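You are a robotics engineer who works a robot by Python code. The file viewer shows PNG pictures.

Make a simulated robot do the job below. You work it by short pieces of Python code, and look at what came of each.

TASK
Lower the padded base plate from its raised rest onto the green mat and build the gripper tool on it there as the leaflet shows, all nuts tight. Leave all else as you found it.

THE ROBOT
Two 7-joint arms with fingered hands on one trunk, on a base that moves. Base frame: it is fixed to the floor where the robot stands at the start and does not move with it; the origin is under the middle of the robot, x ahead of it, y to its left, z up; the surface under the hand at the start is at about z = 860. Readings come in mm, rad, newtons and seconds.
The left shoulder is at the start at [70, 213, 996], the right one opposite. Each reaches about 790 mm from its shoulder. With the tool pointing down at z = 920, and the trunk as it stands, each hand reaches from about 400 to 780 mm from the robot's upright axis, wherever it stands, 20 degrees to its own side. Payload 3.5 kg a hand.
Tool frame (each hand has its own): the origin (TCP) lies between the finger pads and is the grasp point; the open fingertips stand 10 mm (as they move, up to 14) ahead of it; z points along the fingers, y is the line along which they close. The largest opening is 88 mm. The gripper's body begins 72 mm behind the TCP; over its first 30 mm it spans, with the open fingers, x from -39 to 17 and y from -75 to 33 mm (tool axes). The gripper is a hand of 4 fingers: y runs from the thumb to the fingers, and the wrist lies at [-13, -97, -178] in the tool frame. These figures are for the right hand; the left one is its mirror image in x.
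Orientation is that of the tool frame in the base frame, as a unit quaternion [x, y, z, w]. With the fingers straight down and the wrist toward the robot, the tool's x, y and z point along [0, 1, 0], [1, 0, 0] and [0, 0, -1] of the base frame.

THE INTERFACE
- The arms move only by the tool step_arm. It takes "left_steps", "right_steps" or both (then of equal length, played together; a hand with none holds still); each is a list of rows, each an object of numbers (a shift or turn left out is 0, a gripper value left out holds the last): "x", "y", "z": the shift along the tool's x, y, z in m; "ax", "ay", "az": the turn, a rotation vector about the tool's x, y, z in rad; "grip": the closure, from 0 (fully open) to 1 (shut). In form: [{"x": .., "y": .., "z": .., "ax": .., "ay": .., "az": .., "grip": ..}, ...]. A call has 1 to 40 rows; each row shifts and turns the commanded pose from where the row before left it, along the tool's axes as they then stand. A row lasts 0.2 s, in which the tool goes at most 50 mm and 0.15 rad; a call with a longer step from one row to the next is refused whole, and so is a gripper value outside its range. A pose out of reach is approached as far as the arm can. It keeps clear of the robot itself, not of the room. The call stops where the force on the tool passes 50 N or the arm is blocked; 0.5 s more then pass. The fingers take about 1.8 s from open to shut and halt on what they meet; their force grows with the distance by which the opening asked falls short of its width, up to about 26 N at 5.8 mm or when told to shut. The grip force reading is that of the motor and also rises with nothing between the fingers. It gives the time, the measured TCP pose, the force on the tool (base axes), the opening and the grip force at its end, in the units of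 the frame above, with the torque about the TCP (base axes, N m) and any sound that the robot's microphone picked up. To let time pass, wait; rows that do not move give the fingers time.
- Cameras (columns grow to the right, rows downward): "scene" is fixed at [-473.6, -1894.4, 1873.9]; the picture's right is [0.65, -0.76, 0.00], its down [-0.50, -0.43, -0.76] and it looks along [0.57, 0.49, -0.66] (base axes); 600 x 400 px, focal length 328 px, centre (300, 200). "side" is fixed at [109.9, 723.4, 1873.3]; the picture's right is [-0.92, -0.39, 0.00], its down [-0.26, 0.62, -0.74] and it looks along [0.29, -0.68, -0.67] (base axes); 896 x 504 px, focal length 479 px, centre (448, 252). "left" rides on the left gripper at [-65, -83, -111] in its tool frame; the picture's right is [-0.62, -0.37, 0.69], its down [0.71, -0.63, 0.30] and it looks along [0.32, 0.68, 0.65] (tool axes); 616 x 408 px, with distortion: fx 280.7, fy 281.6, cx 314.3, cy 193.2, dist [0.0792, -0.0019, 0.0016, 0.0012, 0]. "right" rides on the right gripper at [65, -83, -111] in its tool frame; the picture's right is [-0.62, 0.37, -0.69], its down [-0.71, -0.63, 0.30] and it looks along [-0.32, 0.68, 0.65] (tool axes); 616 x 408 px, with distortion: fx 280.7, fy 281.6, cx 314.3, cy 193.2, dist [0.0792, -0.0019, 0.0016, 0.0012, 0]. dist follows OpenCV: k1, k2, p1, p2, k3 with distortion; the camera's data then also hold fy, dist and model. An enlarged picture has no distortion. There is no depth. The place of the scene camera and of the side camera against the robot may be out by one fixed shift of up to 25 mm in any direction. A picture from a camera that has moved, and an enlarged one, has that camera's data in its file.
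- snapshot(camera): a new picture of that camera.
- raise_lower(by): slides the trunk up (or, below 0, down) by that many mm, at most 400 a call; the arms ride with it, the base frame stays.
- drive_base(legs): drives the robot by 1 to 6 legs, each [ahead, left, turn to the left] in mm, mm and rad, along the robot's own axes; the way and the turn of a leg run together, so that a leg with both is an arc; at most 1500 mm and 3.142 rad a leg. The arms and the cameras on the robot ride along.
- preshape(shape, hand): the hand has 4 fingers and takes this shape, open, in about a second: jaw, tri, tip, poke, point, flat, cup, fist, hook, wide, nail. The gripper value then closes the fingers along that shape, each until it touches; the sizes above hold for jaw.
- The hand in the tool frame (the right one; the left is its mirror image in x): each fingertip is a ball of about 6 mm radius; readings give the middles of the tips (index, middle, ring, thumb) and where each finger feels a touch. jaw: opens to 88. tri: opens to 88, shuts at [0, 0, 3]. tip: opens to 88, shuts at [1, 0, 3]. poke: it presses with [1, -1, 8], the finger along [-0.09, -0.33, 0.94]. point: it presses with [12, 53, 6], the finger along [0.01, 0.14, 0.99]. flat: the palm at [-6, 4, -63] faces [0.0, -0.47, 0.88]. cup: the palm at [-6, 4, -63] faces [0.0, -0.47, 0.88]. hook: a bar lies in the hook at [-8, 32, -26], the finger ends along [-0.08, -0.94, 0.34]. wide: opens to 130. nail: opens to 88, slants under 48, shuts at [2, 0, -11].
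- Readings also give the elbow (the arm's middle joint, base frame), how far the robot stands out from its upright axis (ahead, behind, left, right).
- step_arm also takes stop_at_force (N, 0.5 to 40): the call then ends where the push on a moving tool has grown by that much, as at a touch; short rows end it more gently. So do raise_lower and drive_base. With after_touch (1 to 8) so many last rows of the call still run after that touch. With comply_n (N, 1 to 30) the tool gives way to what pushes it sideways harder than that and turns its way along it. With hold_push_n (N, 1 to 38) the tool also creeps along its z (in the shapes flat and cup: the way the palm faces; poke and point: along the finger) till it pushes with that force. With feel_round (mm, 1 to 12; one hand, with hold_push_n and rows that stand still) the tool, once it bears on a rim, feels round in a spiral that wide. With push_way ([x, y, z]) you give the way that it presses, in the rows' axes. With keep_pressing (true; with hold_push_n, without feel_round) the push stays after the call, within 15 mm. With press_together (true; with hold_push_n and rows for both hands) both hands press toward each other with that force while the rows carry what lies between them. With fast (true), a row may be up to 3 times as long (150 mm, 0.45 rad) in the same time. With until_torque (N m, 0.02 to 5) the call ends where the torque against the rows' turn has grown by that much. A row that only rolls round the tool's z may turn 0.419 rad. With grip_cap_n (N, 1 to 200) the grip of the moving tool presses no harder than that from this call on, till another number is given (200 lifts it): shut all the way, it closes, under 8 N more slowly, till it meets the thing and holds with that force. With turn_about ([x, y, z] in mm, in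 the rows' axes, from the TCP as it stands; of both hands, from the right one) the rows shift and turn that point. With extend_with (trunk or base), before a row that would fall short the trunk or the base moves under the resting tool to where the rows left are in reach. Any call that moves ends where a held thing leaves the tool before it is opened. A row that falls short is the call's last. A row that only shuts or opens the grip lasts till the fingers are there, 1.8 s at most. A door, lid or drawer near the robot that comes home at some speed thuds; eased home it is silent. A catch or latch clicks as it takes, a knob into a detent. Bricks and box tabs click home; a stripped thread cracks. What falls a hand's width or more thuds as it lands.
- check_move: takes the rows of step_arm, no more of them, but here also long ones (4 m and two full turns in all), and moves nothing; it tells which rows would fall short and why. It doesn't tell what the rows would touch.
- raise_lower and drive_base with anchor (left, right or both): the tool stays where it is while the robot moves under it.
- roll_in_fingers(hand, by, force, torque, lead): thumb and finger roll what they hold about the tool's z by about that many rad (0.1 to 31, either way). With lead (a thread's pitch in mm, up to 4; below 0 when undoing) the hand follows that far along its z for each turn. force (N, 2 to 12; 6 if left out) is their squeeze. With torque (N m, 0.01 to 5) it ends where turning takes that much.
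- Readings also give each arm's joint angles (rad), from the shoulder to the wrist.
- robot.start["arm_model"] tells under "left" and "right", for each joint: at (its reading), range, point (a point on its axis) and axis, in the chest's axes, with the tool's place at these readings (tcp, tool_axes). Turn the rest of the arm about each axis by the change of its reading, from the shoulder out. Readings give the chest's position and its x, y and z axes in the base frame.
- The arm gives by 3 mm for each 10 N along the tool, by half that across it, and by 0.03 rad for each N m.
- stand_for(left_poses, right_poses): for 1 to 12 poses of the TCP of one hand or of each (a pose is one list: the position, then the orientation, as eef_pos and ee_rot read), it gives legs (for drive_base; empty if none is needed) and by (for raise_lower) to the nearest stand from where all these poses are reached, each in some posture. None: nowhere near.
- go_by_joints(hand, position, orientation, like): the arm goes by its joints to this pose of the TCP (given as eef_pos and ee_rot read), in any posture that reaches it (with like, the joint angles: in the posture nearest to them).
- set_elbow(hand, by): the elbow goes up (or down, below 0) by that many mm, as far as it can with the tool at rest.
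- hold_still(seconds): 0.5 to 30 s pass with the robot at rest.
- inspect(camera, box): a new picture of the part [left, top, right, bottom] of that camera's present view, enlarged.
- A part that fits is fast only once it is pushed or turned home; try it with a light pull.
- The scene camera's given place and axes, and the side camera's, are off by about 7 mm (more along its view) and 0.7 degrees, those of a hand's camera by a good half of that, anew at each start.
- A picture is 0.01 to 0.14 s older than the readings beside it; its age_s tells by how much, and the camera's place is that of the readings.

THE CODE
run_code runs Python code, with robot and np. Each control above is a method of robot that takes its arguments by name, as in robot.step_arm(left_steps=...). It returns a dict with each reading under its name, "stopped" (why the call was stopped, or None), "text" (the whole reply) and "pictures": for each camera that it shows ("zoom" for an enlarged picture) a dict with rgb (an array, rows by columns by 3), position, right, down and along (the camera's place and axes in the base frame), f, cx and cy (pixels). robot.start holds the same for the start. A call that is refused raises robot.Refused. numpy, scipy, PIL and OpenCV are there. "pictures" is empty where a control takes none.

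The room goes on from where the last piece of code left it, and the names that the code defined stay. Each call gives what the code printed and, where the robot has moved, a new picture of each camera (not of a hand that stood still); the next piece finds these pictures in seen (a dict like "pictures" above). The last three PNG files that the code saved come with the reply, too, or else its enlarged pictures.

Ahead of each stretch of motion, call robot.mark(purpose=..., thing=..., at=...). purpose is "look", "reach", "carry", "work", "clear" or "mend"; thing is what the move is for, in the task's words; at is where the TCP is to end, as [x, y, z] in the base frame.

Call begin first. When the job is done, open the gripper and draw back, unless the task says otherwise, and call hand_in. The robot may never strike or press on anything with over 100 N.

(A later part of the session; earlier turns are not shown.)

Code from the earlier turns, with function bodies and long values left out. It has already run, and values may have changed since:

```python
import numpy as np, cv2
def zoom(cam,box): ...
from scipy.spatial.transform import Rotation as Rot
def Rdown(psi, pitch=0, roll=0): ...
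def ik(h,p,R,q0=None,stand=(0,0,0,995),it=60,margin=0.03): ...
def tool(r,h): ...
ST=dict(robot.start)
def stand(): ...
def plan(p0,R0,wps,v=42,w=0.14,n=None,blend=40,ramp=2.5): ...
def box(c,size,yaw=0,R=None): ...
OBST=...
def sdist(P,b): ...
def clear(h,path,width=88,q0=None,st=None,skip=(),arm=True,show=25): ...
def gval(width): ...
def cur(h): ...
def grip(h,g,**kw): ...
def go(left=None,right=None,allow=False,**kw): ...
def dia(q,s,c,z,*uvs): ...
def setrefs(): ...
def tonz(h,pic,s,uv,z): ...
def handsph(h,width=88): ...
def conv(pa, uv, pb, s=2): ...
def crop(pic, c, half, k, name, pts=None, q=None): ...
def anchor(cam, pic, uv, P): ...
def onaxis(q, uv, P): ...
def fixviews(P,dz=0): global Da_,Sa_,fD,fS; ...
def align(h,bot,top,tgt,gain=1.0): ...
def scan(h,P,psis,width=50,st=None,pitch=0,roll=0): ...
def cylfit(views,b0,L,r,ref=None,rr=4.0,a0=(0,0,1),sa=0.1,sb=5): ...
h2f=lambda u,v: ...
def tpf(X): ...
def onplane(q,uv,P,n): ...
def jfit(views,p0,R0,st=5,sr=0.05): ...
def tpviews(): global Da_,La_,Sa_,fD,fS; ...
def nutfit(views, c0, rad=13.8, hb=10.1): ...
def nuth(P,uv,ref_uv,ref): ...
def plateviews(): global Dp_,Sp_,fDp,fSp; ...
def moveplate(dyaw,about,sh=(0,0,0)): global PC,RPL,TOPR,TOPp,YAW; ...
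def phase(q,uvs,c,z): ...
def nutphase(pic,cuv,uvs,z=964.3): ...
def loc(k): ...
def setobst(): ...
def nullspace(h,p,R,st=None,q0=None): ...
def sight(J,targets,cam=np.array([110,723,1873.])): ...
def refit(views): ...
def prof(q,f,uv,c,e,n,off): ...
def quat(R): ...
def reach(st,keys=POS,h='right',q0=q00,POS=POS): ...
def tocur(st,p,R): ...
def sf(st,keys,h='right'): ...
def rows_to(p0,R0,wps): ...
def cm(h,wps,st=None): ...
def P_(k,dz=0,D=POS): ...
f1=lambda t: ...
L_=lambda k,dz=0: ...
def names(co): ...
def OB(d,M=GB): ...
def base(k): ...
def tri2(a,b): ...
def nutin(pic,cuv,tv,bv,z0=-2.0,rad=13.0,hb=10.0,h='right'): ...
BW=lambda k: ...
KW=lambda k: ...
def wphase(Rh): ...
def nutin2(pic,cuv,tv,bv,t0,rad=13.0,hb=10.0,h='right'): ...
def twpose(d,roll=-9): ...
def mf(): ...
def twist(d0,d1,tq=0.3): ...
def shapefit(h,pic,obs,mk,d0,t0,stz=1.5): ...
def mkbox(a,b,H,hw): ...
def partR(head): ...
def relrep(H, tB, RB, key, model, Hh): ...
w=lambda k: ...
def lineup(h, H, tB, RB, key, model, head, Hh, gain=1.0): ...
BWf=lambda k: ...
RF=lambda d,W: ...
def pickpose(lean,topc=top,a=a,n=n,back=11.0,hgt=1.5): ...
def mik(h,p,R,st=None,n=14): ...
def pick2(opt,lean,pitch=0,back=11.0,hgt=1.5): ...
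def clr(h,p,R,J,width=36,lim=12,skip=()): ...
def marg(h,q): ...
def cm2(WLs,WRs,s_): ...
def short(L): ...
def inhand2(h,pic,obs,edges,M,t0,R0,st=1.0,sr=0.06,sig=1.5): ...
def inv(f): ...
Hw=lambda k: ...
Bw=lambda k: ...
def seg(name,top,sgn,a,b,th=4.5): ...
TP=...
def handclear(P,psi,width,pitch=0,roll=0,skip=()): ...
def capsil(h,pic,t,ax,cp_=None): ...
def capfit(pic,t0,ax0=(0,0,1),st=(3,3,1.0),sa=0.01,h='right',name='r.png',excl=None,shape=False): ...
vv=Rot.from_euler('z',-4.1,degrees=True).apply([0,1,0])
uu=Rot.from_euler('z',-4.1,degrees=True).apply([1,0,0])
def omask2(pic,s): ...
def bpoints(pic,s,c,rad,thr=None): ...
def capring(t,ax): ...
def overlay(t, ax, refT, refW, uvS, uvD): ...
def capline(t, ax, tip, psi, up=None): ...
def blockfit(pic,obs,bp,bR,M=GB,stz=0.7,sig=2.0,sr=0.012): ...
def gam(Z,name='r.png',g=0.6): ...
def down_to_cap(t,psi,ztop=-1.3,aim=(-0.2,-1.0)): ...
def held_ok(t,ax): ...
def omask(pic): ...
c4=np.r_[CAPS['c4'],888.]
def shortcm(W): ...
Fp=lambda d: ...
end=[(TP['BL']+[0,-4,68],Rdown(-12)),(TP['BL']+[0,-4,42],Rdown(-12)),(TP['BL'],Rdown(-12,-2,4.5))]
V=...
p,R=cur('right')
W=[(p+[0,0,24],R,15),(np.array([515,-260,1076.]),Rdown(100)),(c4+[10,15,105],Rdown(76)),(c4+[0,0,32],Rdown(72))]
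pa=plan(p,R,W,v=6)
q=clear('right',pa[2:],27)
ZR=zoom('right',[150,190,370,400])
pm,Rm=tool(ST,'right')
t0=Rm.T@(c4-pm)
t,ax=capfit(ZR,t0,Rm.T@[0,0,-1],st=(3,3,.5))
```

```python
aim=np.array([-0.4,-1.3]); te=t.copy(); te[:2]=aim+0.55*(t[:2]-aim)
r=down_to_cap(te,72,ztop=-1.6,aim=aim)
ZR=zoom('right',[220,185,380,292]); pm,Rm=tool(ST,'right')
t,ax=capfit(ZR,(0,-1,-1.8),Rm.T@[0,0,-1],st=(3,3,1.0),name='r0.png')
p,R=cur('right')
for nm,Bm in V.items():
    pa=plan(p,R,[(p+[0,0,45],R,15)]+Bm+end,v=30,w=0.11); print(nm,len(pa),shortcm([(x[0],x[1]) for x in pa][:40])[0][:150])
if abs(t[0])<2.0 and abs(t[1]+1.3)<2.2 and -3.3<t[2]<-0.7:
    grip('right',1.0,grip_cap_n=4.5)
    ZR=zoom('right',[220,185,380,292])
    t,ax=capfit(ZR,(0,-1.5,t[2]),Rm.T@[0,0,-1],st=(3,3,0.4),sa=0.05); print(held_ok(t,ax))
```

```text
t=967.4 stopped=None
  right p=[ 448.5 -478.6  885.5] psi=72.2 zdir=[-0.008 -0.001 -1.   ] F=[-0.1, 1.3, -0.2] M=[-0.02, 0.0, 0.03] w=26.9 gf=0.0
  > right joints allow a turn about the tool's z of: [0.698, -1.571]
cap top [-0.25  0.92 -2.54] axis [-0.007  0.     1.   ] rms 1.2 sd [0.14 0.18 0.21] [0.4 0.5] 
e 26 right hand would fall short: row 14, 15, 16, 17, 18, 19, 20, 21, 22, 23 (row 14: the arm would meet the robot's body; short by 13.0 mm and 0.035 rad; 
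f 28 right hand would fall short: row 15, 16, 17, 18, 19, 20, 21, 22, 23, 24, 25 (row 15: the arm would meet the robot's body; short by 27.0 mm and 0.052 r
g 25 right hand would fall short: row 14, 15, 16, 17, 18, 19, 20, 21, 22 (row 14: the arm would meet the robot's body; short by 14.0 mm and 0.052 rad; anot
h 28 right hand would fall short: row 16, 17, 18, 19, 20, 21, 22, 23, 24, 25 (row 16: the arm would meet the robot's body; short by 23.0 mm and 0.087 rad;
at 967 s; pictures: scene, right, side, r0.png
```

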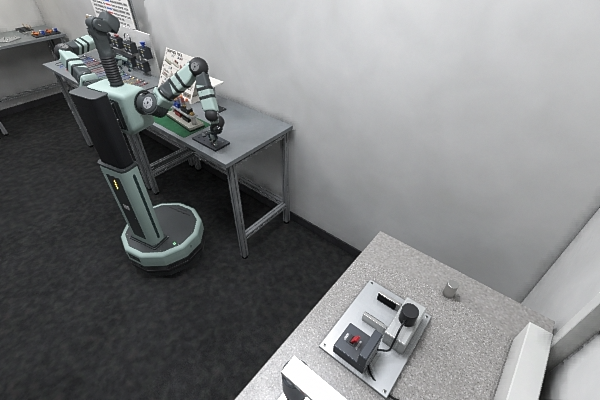

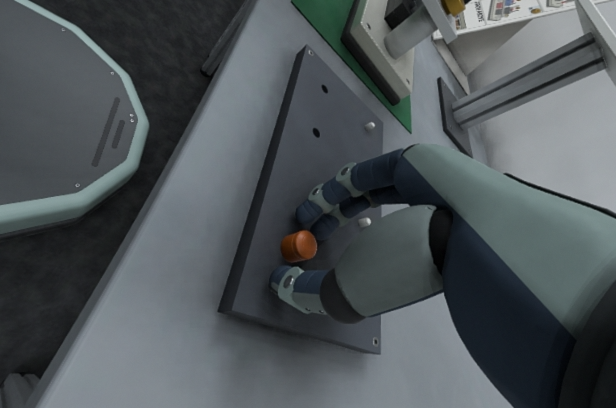

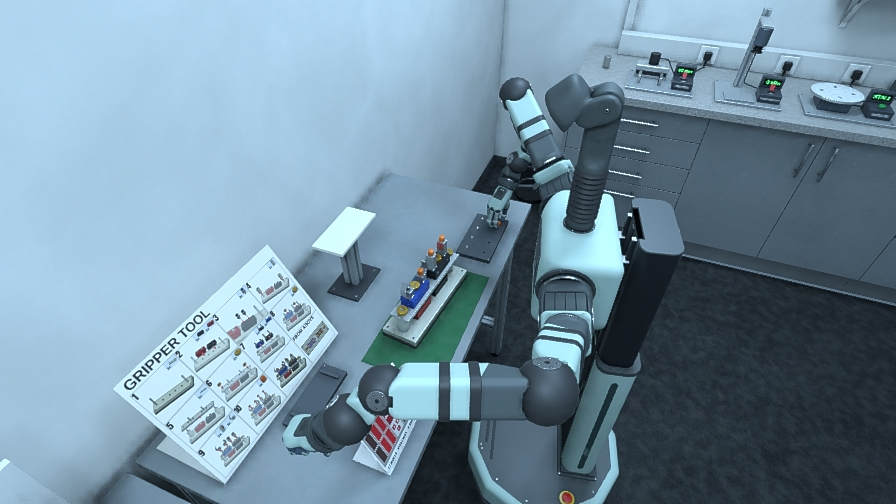

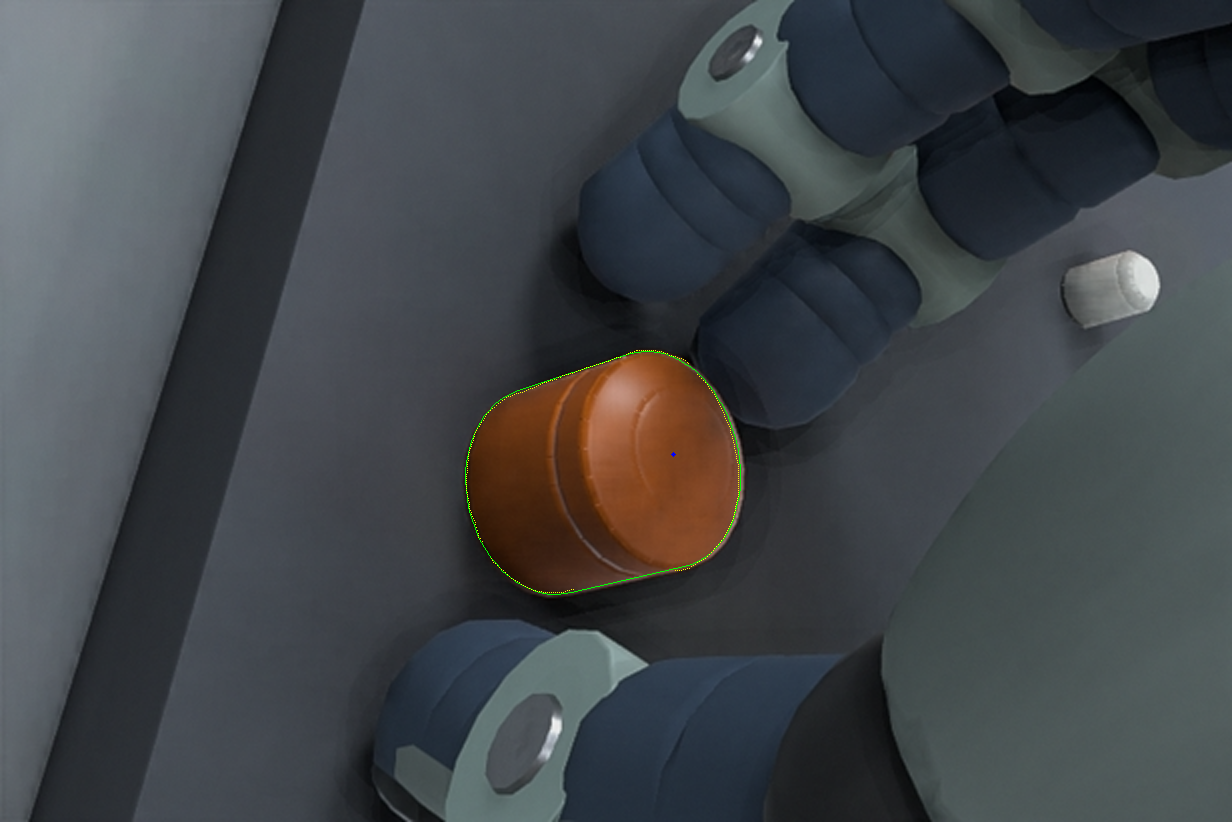

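```python
p,R=cur('right')
def chk(W,v=30,w=0.11,blend=40):
    pa=plan(p,R,W,v=v,w=w,blend=blend); s=shortcm([(x[0],x[1]) for x in pa][:40]); return len(pa),' '.join(s)[:330],pa
n,s,pa=chk([(p+[0,0,45],R,15)]+V['e']+end); print(s); print([ (x[0].round(0),round(np.degrees(np.arctan2(x[1][1,1],x[1][0,1])))) for x in pa[12:15]])
res=[]
for x1,y1,z1,a1,x2,y2,z2,a2 in [(600,-420,960,30,640,-200,1000,0),(620,-400,960,10,650,-150,1000,-10),(640,-350,1000,30,660,-120,1085,0),(600,-330,1000,70,620,-60,1090,60),(560,-280,1060,80,570,0,1090,70),(560,-280,1060,80,560,60,1090,50),(600,-300,980,60,640,-20,1060,20),(640,-400,1000,0,660,-150,1090,-12)]:
    W=[(p+[0,0,45],R,15),(np.array([x1,y1,z1],float),Rdown(a1)),(np.array([x2,y2,z2],float),Rdown(a2))]+end
    for v,w in ((30,0.11),(42,0.14)):
        n,s,pa=chk(W,v,w); print((x1,y1,z1,a1,x2,y2,z2,a2),v,n,s[:140])
print(robot.stand_for(right_poses=[list(TP['BL']+[0,0,3])+list(Rot.from_matrix(Rdown(-12,-2,4.5)).as_quat()),list(TP['BL']+[0,0,68])+list(Rot.from_matrix(Rdown(-12)).as_quat())])['text'][:300])
```

```text
right hand would fall short: row 14, 15, 16, 17, 18, 19, 20, 21, 22, 23 (row 14: the arm would meet the robot's body; short by 13.0 mm and 0.035 rad; another posture of the arm reaches the last pose; with extend_with the robot looks for a place from which the rows are in reach)
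[(array([ 614., -264., 1060.]), 17), (array([ 616., -236., 1070.]), 12), (array([ 614., -207., 1076.]), 8)]
(600, -420, 960, 30, 640, -200, 1000, 0) 30 28 right hand would fall short: row 25 (row 25: the arm would meet the robot's body; short by 10.0 mm and 0.0 rad; another posture of the arm r
(600, -420, 960, 30, 640, -200, 1000, 0) 42 21 right hand would fall short: row 19 (row 19: the arm would meet the robot's body; short by 24.0 mm and 0.017 rad; another posture of the arm
(620, -400, 960, 10, 650, -150, 1000, -10) 30 30 right hand would fall short: row 27 (row 27: the arm would meet the robot's body; short by 8.0 mm and 0.0 rad; another posture of the arm re
(620, -400, 960, 10, 650, -150, 1000, -10) 42 23 right hand would fall short: row 21 (row 21: the arm would meet the robot's body; short by 16.0 mm and 0.0 rad; another posture of the arm r
(640, -350, 1000, 30, 660, -120, 1085, 0) 30 28 right hand would fall short: row 25 (row 25: the arm would meet the robot's body; short by 23.0 mm and 0.017 rad; another posture of the arm
(640, -350, 1000, 30, 660, -120, 1085, 0) 42 20 right hand would fall short: row 17 (row 17: the arm would meet the robot's body; short by 8.0 mm and 0.017 rad; another posture of the arm 
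(600, -330, 1000, 70, 620, -60, 1090, 60) 30 33 right hand would fall short: row 29 (row 29: the arm would meet the robot's body; short by 4.0 mm and 0.052 rad; another posture of the arm 
(600, -330, 1000, 70, 620, -60, 1090, 60) 42 25 right hand would fall short: row 21 (row 21: the arm would meet the robot's body; short by 4.0 mm and 0.052 rad; another posture of the arm 
(560, -280, 1060, 80, 570, 0, 1090, 70) 30 36 right hand would fall short: row 33 (row 33: the arm would meet the robot's body; short by 4.0 mm and 0.035 rad; another posture of the arm 
(560, -280, 1060, 80, 570, 0, 1090, 70) 42 27 right hand would fall short: row 24 (row 24: the arm would meet the robot's body; short by 2.0 mm and 0.052 rad; another posture of the arm 
(560, -280, 1060, 80, 560, 60, 1090, 50) 30 35 right hand would fall short: row 32 (row 32: the arm would meet the robot's body; short by 9.0 mm and 0.07 rad; another posture of the arm r
(560, -280, 1060, 80, 560, 60, 1090, 50) 42 26 right hand would fall short: row 23 (row 23: the arm would meet the robot's body; short by 7.0 mm and 0.105 rad; another posture of the arm 
(600, -300, 980, 60, 640, -20, 1060, 20) 30 28 right hand would fall short: row 24 (row 24: the arm would meet the robot's body; short by 10.0 mm and 0.052 rad; another posture of the arm
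(600, -300, 980, 60, 640, -20, 1060, 20) 42 21 right hand would fall short: row 18 (row 18: the arm would meet the robot's body; short by 17.0 mm and 0.087 rad; another posture of the arm
(640, -400, 1000, 0, 660, -150, 1090, -12) 30 32 right hand would fall short: row 29 (row 29: the arm would meet the robot's body; short by 6.0 mm and 0.0 rad; another posture of the arm re
(640, -400, 1000, 0, 660, -150, 1090, -12) 42 24 right hand would fall short: row 22 (row 22: the arm would meet the robot's body; short by 23.0 mm and 0.0 rad; another posture of the arm r
legs: []
by: 100.0
at 967 s; pictures: scene, side
```

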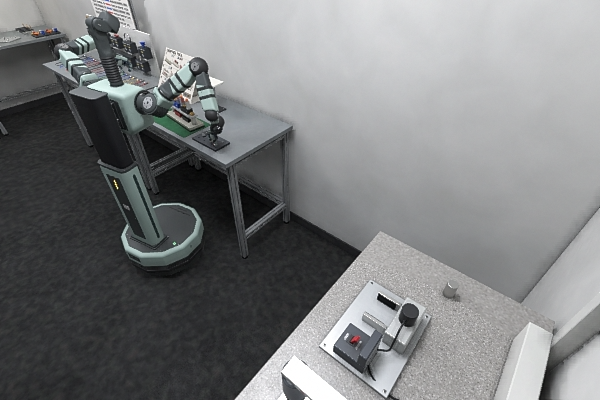

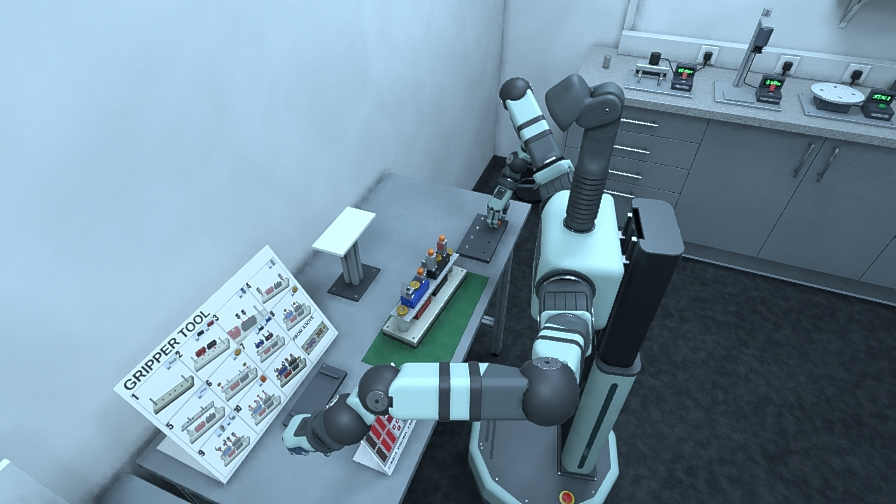

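```python
print(ST['trunk travel left (down, up)'] if 'trunk travel left (down, up)' in ST else [k for k in ST if 'trunk' in k])
V2=dict(a=[(np.array([570,-330,1050.]),Rdown(45)),(np.array([585,-130,1082.]),Rdown(8))],
        b=[(np.array([560,-300,1065.]),Rdown(50)),(np.array([560,-110,1084.]),Rdown(15))],
        c=[(np.array([600,-350,1040.]),Rdown(40)),(np.array([605,-140,1082.]),Rdown(5))])
end2=[(TP['BL']+[0,-4,66],Rdown(-12),14),(TP['BL']+[0,-4,42],Rdown(-12))]
for dz in (70,100,120):
    for nm,Bm in V2.items():
        out=[]
        for v,w in ((30,0.11),(36,0.14),(42,0.14)):
            W=[(x[0]-[0,0,dz],)+tuple(x[1:]) for x in Bm+end2+[(TP['BL']+[0,0,17],Rdown(-12,-2,4.5)),(TP['BL'],Rdown(-12,-2,4.5))]]
            n,s,pa=chk(W,v,w); out.append((n,s[:75]))
        print(dz,nm,out)
```

```text
[-710.0, 130.0]
70 a [(23, "right hand would fall short: row 15 (row 15: the arm would meet the robot's"), (20, "right hand would fall short: row 12 (row 12: the arm would meet the robot's"), (17, "right hand would fall short: row 11 (row 11: the arm would meet the robot's")]
70 b [(23, "right hand would fall short: row 19 (row 19: the arm would meet the robot's"), (19, "right hand would fall short: row 11 (row 11: the arm would meet the robot's"), (17, "right hand would fall short: row 13 (row 13: the arm would meet the robot's")]
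70 c [(24, "right hand would fall short: row 20 (row 20: the arm would meet the robot's"), (20, "right hand would fall short: row 15 (row 15: the arm would meet the robot's"), (18, "right hand would fall short: row 15 (row 15: the arm would meet the robot's")]
100 a [(23, "right hand would fall short: row 16 (row 16: the arm would meet the robot's"), (19, "right hand would fall short: row 13 (row 13: the arm would meet the robot's"), (17, "right hand would fall short: row 11 (row 11: the arm would meet the robot's")]
100 b [(22, "right hand would fall short: row 14 (row 14: the arm would meet the robot's"), (19, "right hand would fall short: row 12 (row 12: the arm would meet the robot's"), (17, "right hand would fall short: row 11 (row 11: the arm would meet the robot's")]
100 c [(24, "right hand would fall short: row 19 (row 19: the arm would meet the robot's"), (20, "right hand would fall short: row 15 (row 15: the arm would meet the robot's"), (18, "right hand would fall short: row 14 (row 14: the arm would meet the robot's")]
120 a [(22, "right hand would fall short: row 14 (row 14: the arm would meet the robot's"), (19, "right hand would fall short: row 12 (row 12: the arm would meet the robot's"), (17, "right hand would fall short: row 12 (row 12: the arm would meet the robot's")]
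120 b [(22, "right hand would fall short: row 14 (row 14: the arm would meet the robot's"), (19, "right hand would fall short: row 12 (row 12: the arm would meet the robot's"), (17, "right hand would fall short: row 11 (row 11: the arm would meet the robot's")]
120 c [(23, "right hand would fall short: row 18 (row 18: the arm would meet the robot's"), (20, "right hand would fall short: row 14 (row 14: the arm would meet the robot's"), (17, "right hand would fall short: row 13 (row 13: the arm would meet the robot's")]
at 967 s; pictures: scene, side
```

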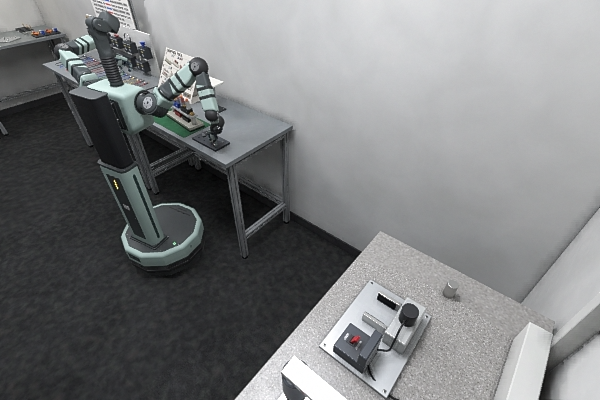

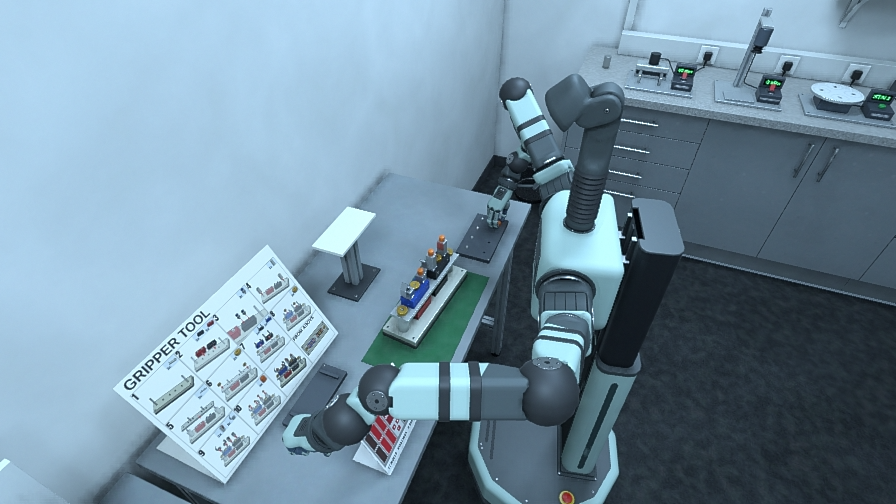

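```python
def handclear2(P,R,width,dzs=(0,),skip=()):
    C,rad,nm=handsph('right',width); best={}
    for d in dzs:
        X=np.array(P)+d+C@R.T
        for k,b in OBST.items():
            if k in skip: continue
            dd=sdist(X,b)-rad
            for n_ in set(nm):
                m=min(x for x,y in zip(dd,nm) if y==n_)
                if m<best.get(n_,(99,))[0]: best[n_]=(round(float(m),1),k,round(float(d[2])))
    return {k:v for k,v in best.items() if v[0]<8}
cb0=np.array([-2.2,-0.8,10.9])
for ps in (180,186,192,198):
    for roll in (0,4):
        Rg=Rdown(ps,0,roll); P=TP['BL']+[0,0,-5]-Rg@cb0
        ds=[np.array([0,0,z])-vv*min(4.5,max(0,(z-10)*0.4)) for z in range(0,45,3)]
        print(ps,roll,handclear2(P,Rg,9,ds,skip=('hkL','BtipL')),'open',handclear2(P,Rg,21,[np.array([0,0,z]) for z in (0,5,10,15)],skip=('hkL','BtipL')),'press',handclear2(TP['BL']+[0,0,16],Rg,0,[np.array([0,0,z]) for z in (-3,0,4)],skip=('hkL','BtipL')))
W=[(p+[0,0,45],R,15),(np.array([505,-300,1062.]),Rdown(115)),(TP['BL']-vv*75+[0,0,72],Rdown(178)),(TP['BL']-vv*4.5+[0,0,68],Rdown(188),14),(TP['BL']-vv*4.5+[0,0,42],Rdown(188))]
print(chk(W+[(TP['BL'],Rdown(188,0,4))],32,0.14)[:2])
q=clear('right',plan(p,R,W,v=8,w=0.04),9,skip=('c4','tray'),show=40); print(q.round(2))
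```

```text
180 0 {'tip': (4.8, 'BLa3', 18), 'finger': (7.1, 'BLa3', 6), 'thumb': (6.2, 'BLa3', 0), 'curl': (2.7, 'BLa3', 0)} open {'tip': (7.5, 'BLa3', 15), 'curl': (2.7, 'BLa3', 0)} press {'tip': (0.7, 'BLa3', 4), 'finger': (2.4, 'BLa3', -3), 'thumb': (4.7, 'BLa3', -3)}
180 4 {'tip': (4.4, 'BLa3', 18), 'finger': (6.4, 'BLa3', 6), 'thumb': (4.7, 'BLa3', 0), 'curl': (3.2, 'BLa3', 0)} open {'tip': (7.3, 'BLa3', 15), 'curl': (3.2, 'BLa3', 0)} press {'tip': (1.1, 'BLa3', 4), 'finger': (2.0, 'BLa3', -3), 'thumb': (3.8, 'BLa3', -3)}
186 0 {'tip': (6.0, 'BLa3', 18), 'thumb': (4.9, 'BLa3', 0), 'curl': (3.0, 'BLa3', 0)} open {'tip': (7.3, 'BLa3', 15), 'thumb': (7.9, 'BLa3', 0), 'curl': (3.0, 'BLa3', 0)} press {'tip': (1.3, 'BLa3', 4), 'finger': (3.7, 'BLa3', -3), 'thumb': (3.6, 'BLa3', -3)}
186 4 {'tip': (5.7, 'BLa3', 18), 'finger': (7.7, 'BLa3', 6), 'thumb': (3.3, 'BLa3', 0), 'curl': (3.3, 'BLa3', 0)} open {'tip': (6.7, 'BLa3', 15), 'thumb': (6.7, 'BLa3', 0), 'curl': (3.3, 'BLa3', 0)} press {'tip': (1.7, 'BLa3', 4), 'finger': (3.3, 'BLa3', -3), 'thumb': (2.7, 'BLa3', -3)}
192 0 {'tip': (6.4, 'BLa3', 15), 'thumb': (3.6, 'BLa3', 0), 'curl': (3.6, 'BLa3', 0)} open {'tip': (6.1, 'BLa3', 15), 'thumb': (6.6, 'BLa3', 0), 'curl': (3.6, 'BLa3', 0)} press {'tip': (2.0, 'BLa3', 4), 'finger': (5.0, 'BLa3', -3), 'thumb': (2.5, 'BLa3', -3)}
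192 4 {'tip': (5.8, 'BLa3', 15), 'thumb': (2.0, 'BLa3', 0), 'curl': (3.8, 'BLa3', 0)} open {'tip': (5.5, 'BLa3', 15), 'thumb': (5.3, 'BLa3', 0), 'curl': (3.8, 'BLa3', 0)} press {'tip': (2.4, 'BLa3', 4), 'finger': (4.6, 'BLa3', -3), 'thumb': (1.6, 'BLa3', -3)}
198 0 {'tip': (5.5, 'BLa3', 15), 'thumb': (2.3, 'BLa3', 0), 'curl': (4.4, 'BLa3', 0)} open {'tip': (4.8, 'BLa3', 15), 'thumb': (5.3, 'BLa3', 0), 'curl': (4.4, 'BLa3', 0)} press {'tip': (2.7, 'BLa3', 4), 'finger': (6.3, 'BLa3', -3), 'thumb': (1.4, 'BLa3', -3)}
198 4 {'tip': (4.9, 'BLa3', 15), 'thumb': (0.7, 'BLa3', 0), 'curl': (4.6, 'BLa3', 0)} open {'tip': (4.2, 'BLa3', 15), 'thumb': (4.1, 'BLa3', 0), 'curl': (4.6, 'BLa3', 0)} press {'tip': (3.1, 'BLa3', 4), 'finger': (6.0, 'BLa3', -3), 'thumb': (0.6, 'BLa3', -3)}
(23, 'every row is in reach')
right ikerr 0.3 {'table': (20, 'tip', 0), 'BtipL': (33, 'tip', 75), 'KtipL': (34, 'tip', 55), 'KtipR': (28, 'tip', 47), 'sB': (36, 'tip', 46), 'BLa2': (28, 'tip', 75), 'BLa3': (13, 'tip', 75), 'BRa3': (35, 'tip', 62), 'capKR': (22, 'tip', 47), 'capKL': (28, 'tip', 55)}
[ 1.95 -0.15  0.87  0.85 -0.98 -1.91 -1.29]
at 967 s; pictures: scene, side
```

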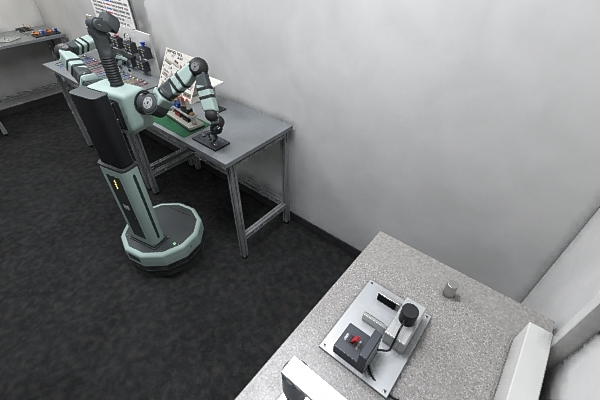

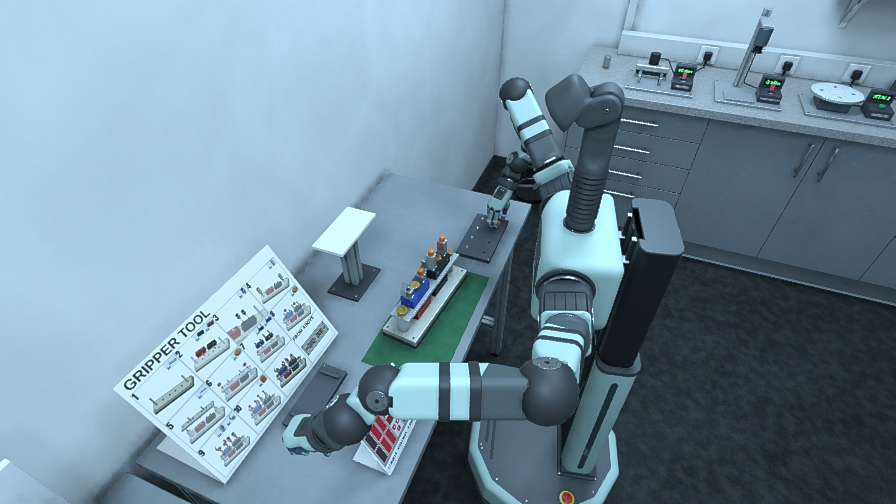

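```python
grip('right',1.0,grip_cap_n=4.5)
ZR=zoom('right',[220,185,380,292]); pm,Rm=tool(ST,'right')
t,ax=capfit(ZR,(0,-1.0,-2.5),Rm.T@[0,0,-1],st=(3,3,0.4),sa=0.05,name='r0.png'); print(held_ok(t,ax))
if held_ok(t,ax):
    p,R=cur('right'); T=TP['BL']+[0.5,-1.5,-0.6]-vv*4.5-Rdown(184)@np.array([-1.8,-0.8,0])
    W=[(p+[0,0,45],R,15),(np.array([505,-305,1064.]),Rdown(113)),(T-vv*75+[0,0,72],Rdown(174)),(T+[0,0,66],Rdown(184),14),(T+[0,0,43],Rdown(184))]
    robot.mark(purpose='carry',thing='last orange cap onto the left post of the blue block',at=[float(x) for x in TP['BL']+[0,0,5]])
    r=go(right=W,v=34,w=0.14)
    ZR=zoom('right',[170,165,410,325])
    Z3=zoom('right',[255,220,345,280]); t,ax=capfit(Z3,t,ax,st=(2,2,0.4),sa=0.05,name='r3.png')
    fixviews(TP['BL']+[0,0,22]); gam(ZR,g=0.7); print(ST['right_joint angles'])
```

```text
t=968.7 stopped=None
  right p=[ 448.7 -478.6  885.7] psi=72.2 zdir=[-0.008 -0.001 -1.   ] F=[0.2, 0.1, 1.4] M=[0.04, -0.03, 0.01] w=9.8 gf=4.6
  > left_mean force: [0.14, -0.06, -0.11]
  > right_mean force: [-0.16, 0.1, -0.12]
  > right_touch: [[4.0, 5.5, 2.2], [-4.7, 5.2, 2.2], -, [0.1, -7.7, 1.0]]
  > right joints allow a turn about the tool's z of: [0.698, -1.571]
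  tips [[7.2, 8.8, 2.7], [-7.2, 9.0, 2.4], [-21.0, -6.3, -47.9], [0.1, -10.9, 1.9]]
cap top [-0.43  0.7  -3.11] axis [-0.01  -0.047  0.999] rms 0.85 sd [0.15 0.2  0.19] [0.7 1. ] 
True
20 rows; ["right hand would fall short: row 17 (row 17: the arm would meet the robot's body; short by 12.0 mm and 0.035 rad; another posture of the arm reaches the last pose; with extend_with the robot looks for a place from which the rows are in reach)"]
Traceback (most recent call last):
  File "code403", line 8, in <module>
    r=go(right=W,v=34,w=0.14)
  File "code36", line 4, in go
    r=_go2(left=left,right=right,**kw)
  File "code24", line 10, in go
    r=_go(left=left,right=right,**kw)
  File "code15", line 105, in go
    raise RuntimeError('out of reach')
RuntimeError: out of reach
at 969 s; pictures: scene, right, side, r0.png
```

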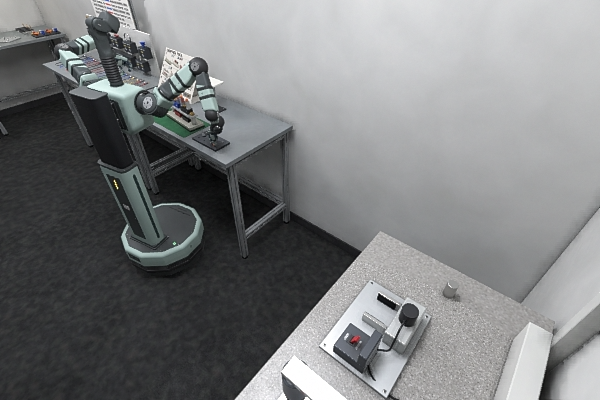

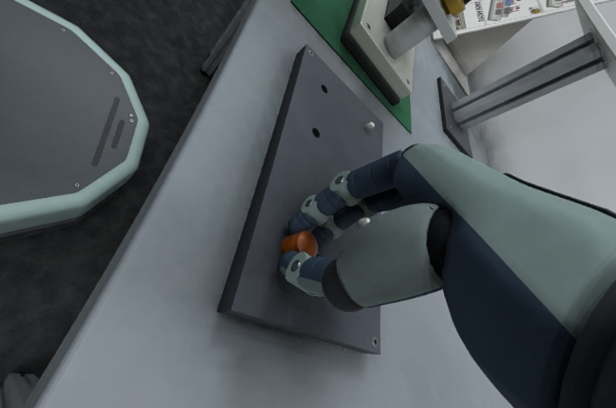

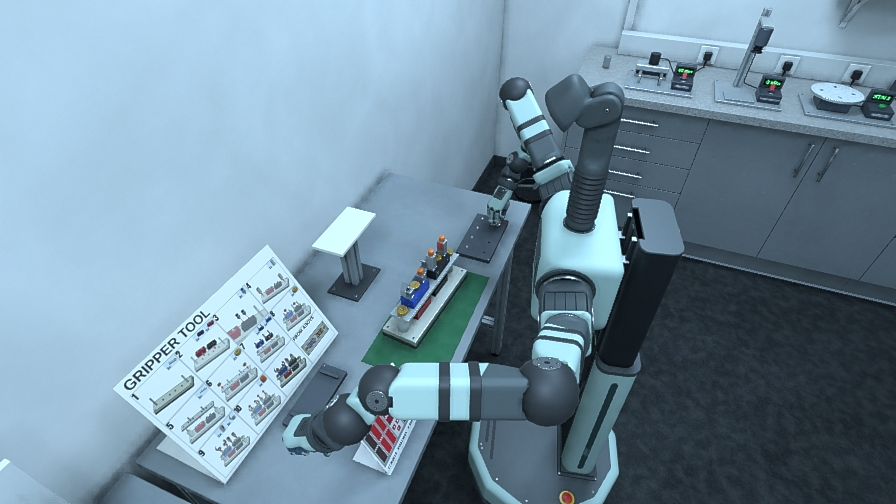

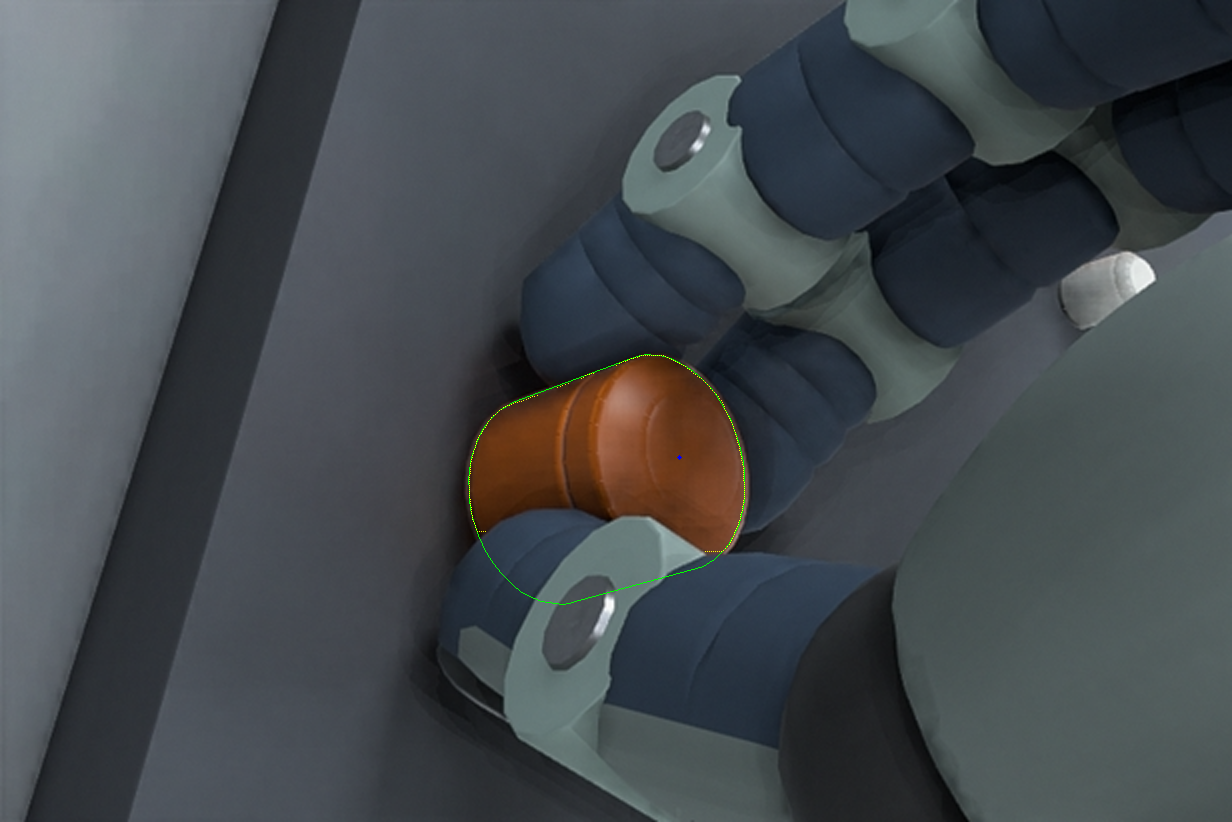

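```python
p,R=cur('right'); T=TP['BL']+[0.5,-1.5,-0.6]-vv*4.5-Rdown(184)@np.array([-1.8,-0.8,0])
C_={}
for nm,(du,z1,a1,a2) in dict(a=(40,1058,120,176),b=(-40,1058,120,176),c=(0,1068,120,178),d=(30,1062,130,182),e=(-30,1062,130,182)).items():
    W=[(p+[0,0,45],R,15),(np.array([505+du,-300,z1-10.]),Rdown(a1)),(np.r_[(T-vv*70+uu*du)[:2],z1+4],Rdown(a2),25),(np.r_[(T+uu*du*0.15-vv*6)[:2],1064],Rdown(184),8),(T+[0,0,43],Rdown(184))]
    n,s,pa=chk(W+[(TP['BL']+[0,0,17],Rdown(184,0,3)),(TP['BL']+[0,0,4],Rdown(184,0,3))],32,0.13); n2,s2,_=chk(W,32,0.13); C_[nm]=W
    print(nm,n,s[:110],'|',n2,s2[:110]); clear('right',plan(p,R,W,v=8,w=0.04),9,skip=('c4','tray','table'),show=25)
```

```text
a 22 every row is in reach | 21 every row is in reach
right ikerr 0.3 {'KtipR': (23, 'tip', 49), 'sB': (24, 'tip', 49), 'BLa3': (14, 'tip', 74), 'BRa3': (19, 'tip', 64), 'capKR': (16, 'tip', 49), 'capKL': (19, 'tip', 57)}
b 22 right hand would fall short: row 19 (row 19: the arm would meet the robot's body; short by 10.0 mm and 0.017 r | 20 every row is in reach
right ikerr 0.3 {'KtipR': (24, 'tip', 48), 'BLa3': (14, 'tip', 72), 'BRa3': (20, 'tip', 61), 'capKR': (18, 'tip', 49), 'capKL': (19, 'tip', 57)}
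c 22 every row is in reach | 21 every row is in reach
right ikerr 0.3 {'KtipL': (24, 'tip', 55), 'KtipR': (19, 'tip', 47), 'BLa3': (14, 'tip', 72), 'BRa3': (22, 'tip', 63), 'capKR': (14, 'tip', 47), 'capKL': (17, 'tip', 55)}
d 22 every row is in reach | 21 every row is in reach
right ikerr 0.3 {'KtipL': (23, 'tip', 56), 'KtipR': (19, 'tip', 49), 'sB': (24, 'tip', 49), 'BLa3': (14, 'tip', 73), 'BRa3': (19, 'tip', 64), 'capKR': (12, 'tip', 49), 'capKL': (16, 'tip', 57)}
e 22 every row is in reach | 21 every row is in reach
right ikerr 0.3 {'KtipL': (22, 'tip', 55), 'KtipR': (19, 'tip', 48), 'sB': (24, 'tip', 47), 'BLa3': (14, 'tip', 72), 'BRa3': (19, 'tip', 61), 'capKR': (13, 'tip', 49), 'capKL': (15, 'tip', 55)}
at 969 s; pictures: scene, side
```

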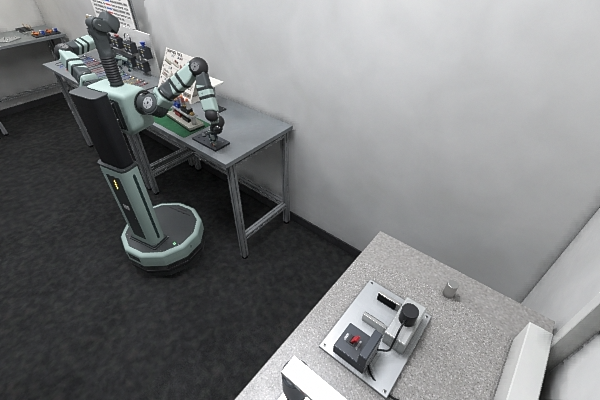

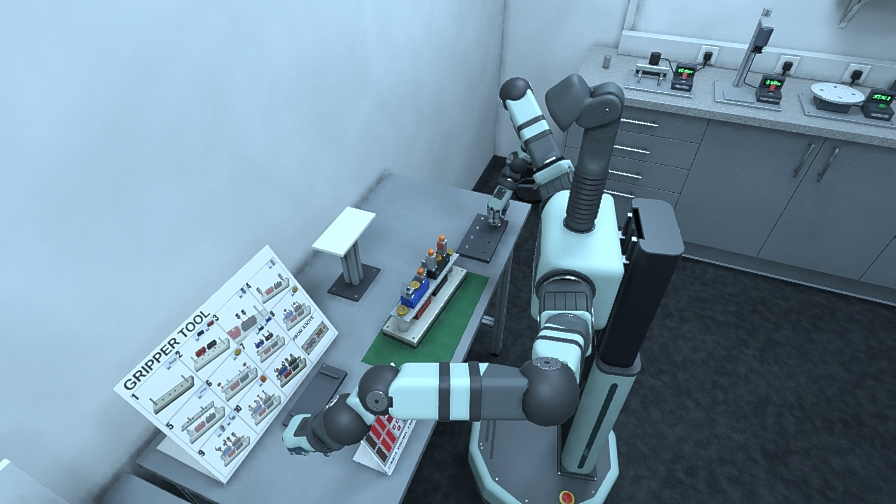

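```python
W=[(p+[0,0,45],R,15),(np.array([560,-300,1050.]),Rdown(120)),(np.r_[(T-vv*70+uu*48)[:2],1064],Rdown(176),25),(np.r_[(T+uu*6-vv*6)[:2],1064],Rdown(184),8),(T+[0,0,43],Rdown(184))]
n,s,_=chk(W,32,0.13); print(s)
if 'every row' not in s: W=C_['a']
r=go(right=W,v=32,w=0.13)
ZR=zoom('right',[170,165,410,325])
Z3=zoom('right',[255,220,345,280]); t,ax=capfit(Z3,t,ax,st=(2,2,0.4),sa=0.05,name='r3.png')
fixviews(TP['BL']+[0,0,22]); gam(ZR,g=0.7); print(ST['right_joint angles'])
```

```text
every row is in reach
t=974.4 stopped=None
  right p=[ 528.2   -2.1 1054. ] psi=-175.8 zdir=[-0.007  0.001 -1.   ] F=[0.3, -0.4, 0.4] M=[0.01, -0.04, -0.01] w=8.0 gf=4.5
  > right_touch: [[5.5, 5.7, 2.4], [-4.0, 6.6, 2.6], -, [1.0, -7.5, 2.4]]
  > right joints allow a turn about the tool's z of: [2.967, -0.698]
cap top [ 0.77 -0.19 -4.34] axis [-0.024 -0.017  1.   ] rms 1.45 sd [0.11 0.15 0.13] [0.5 0.8] 
[2.094, -0.129, 0.723, 1.011, -0.737, -1.71, -1.574]
at 974 s; pictures: scene, right, side, s.png, d.png, r.png
```

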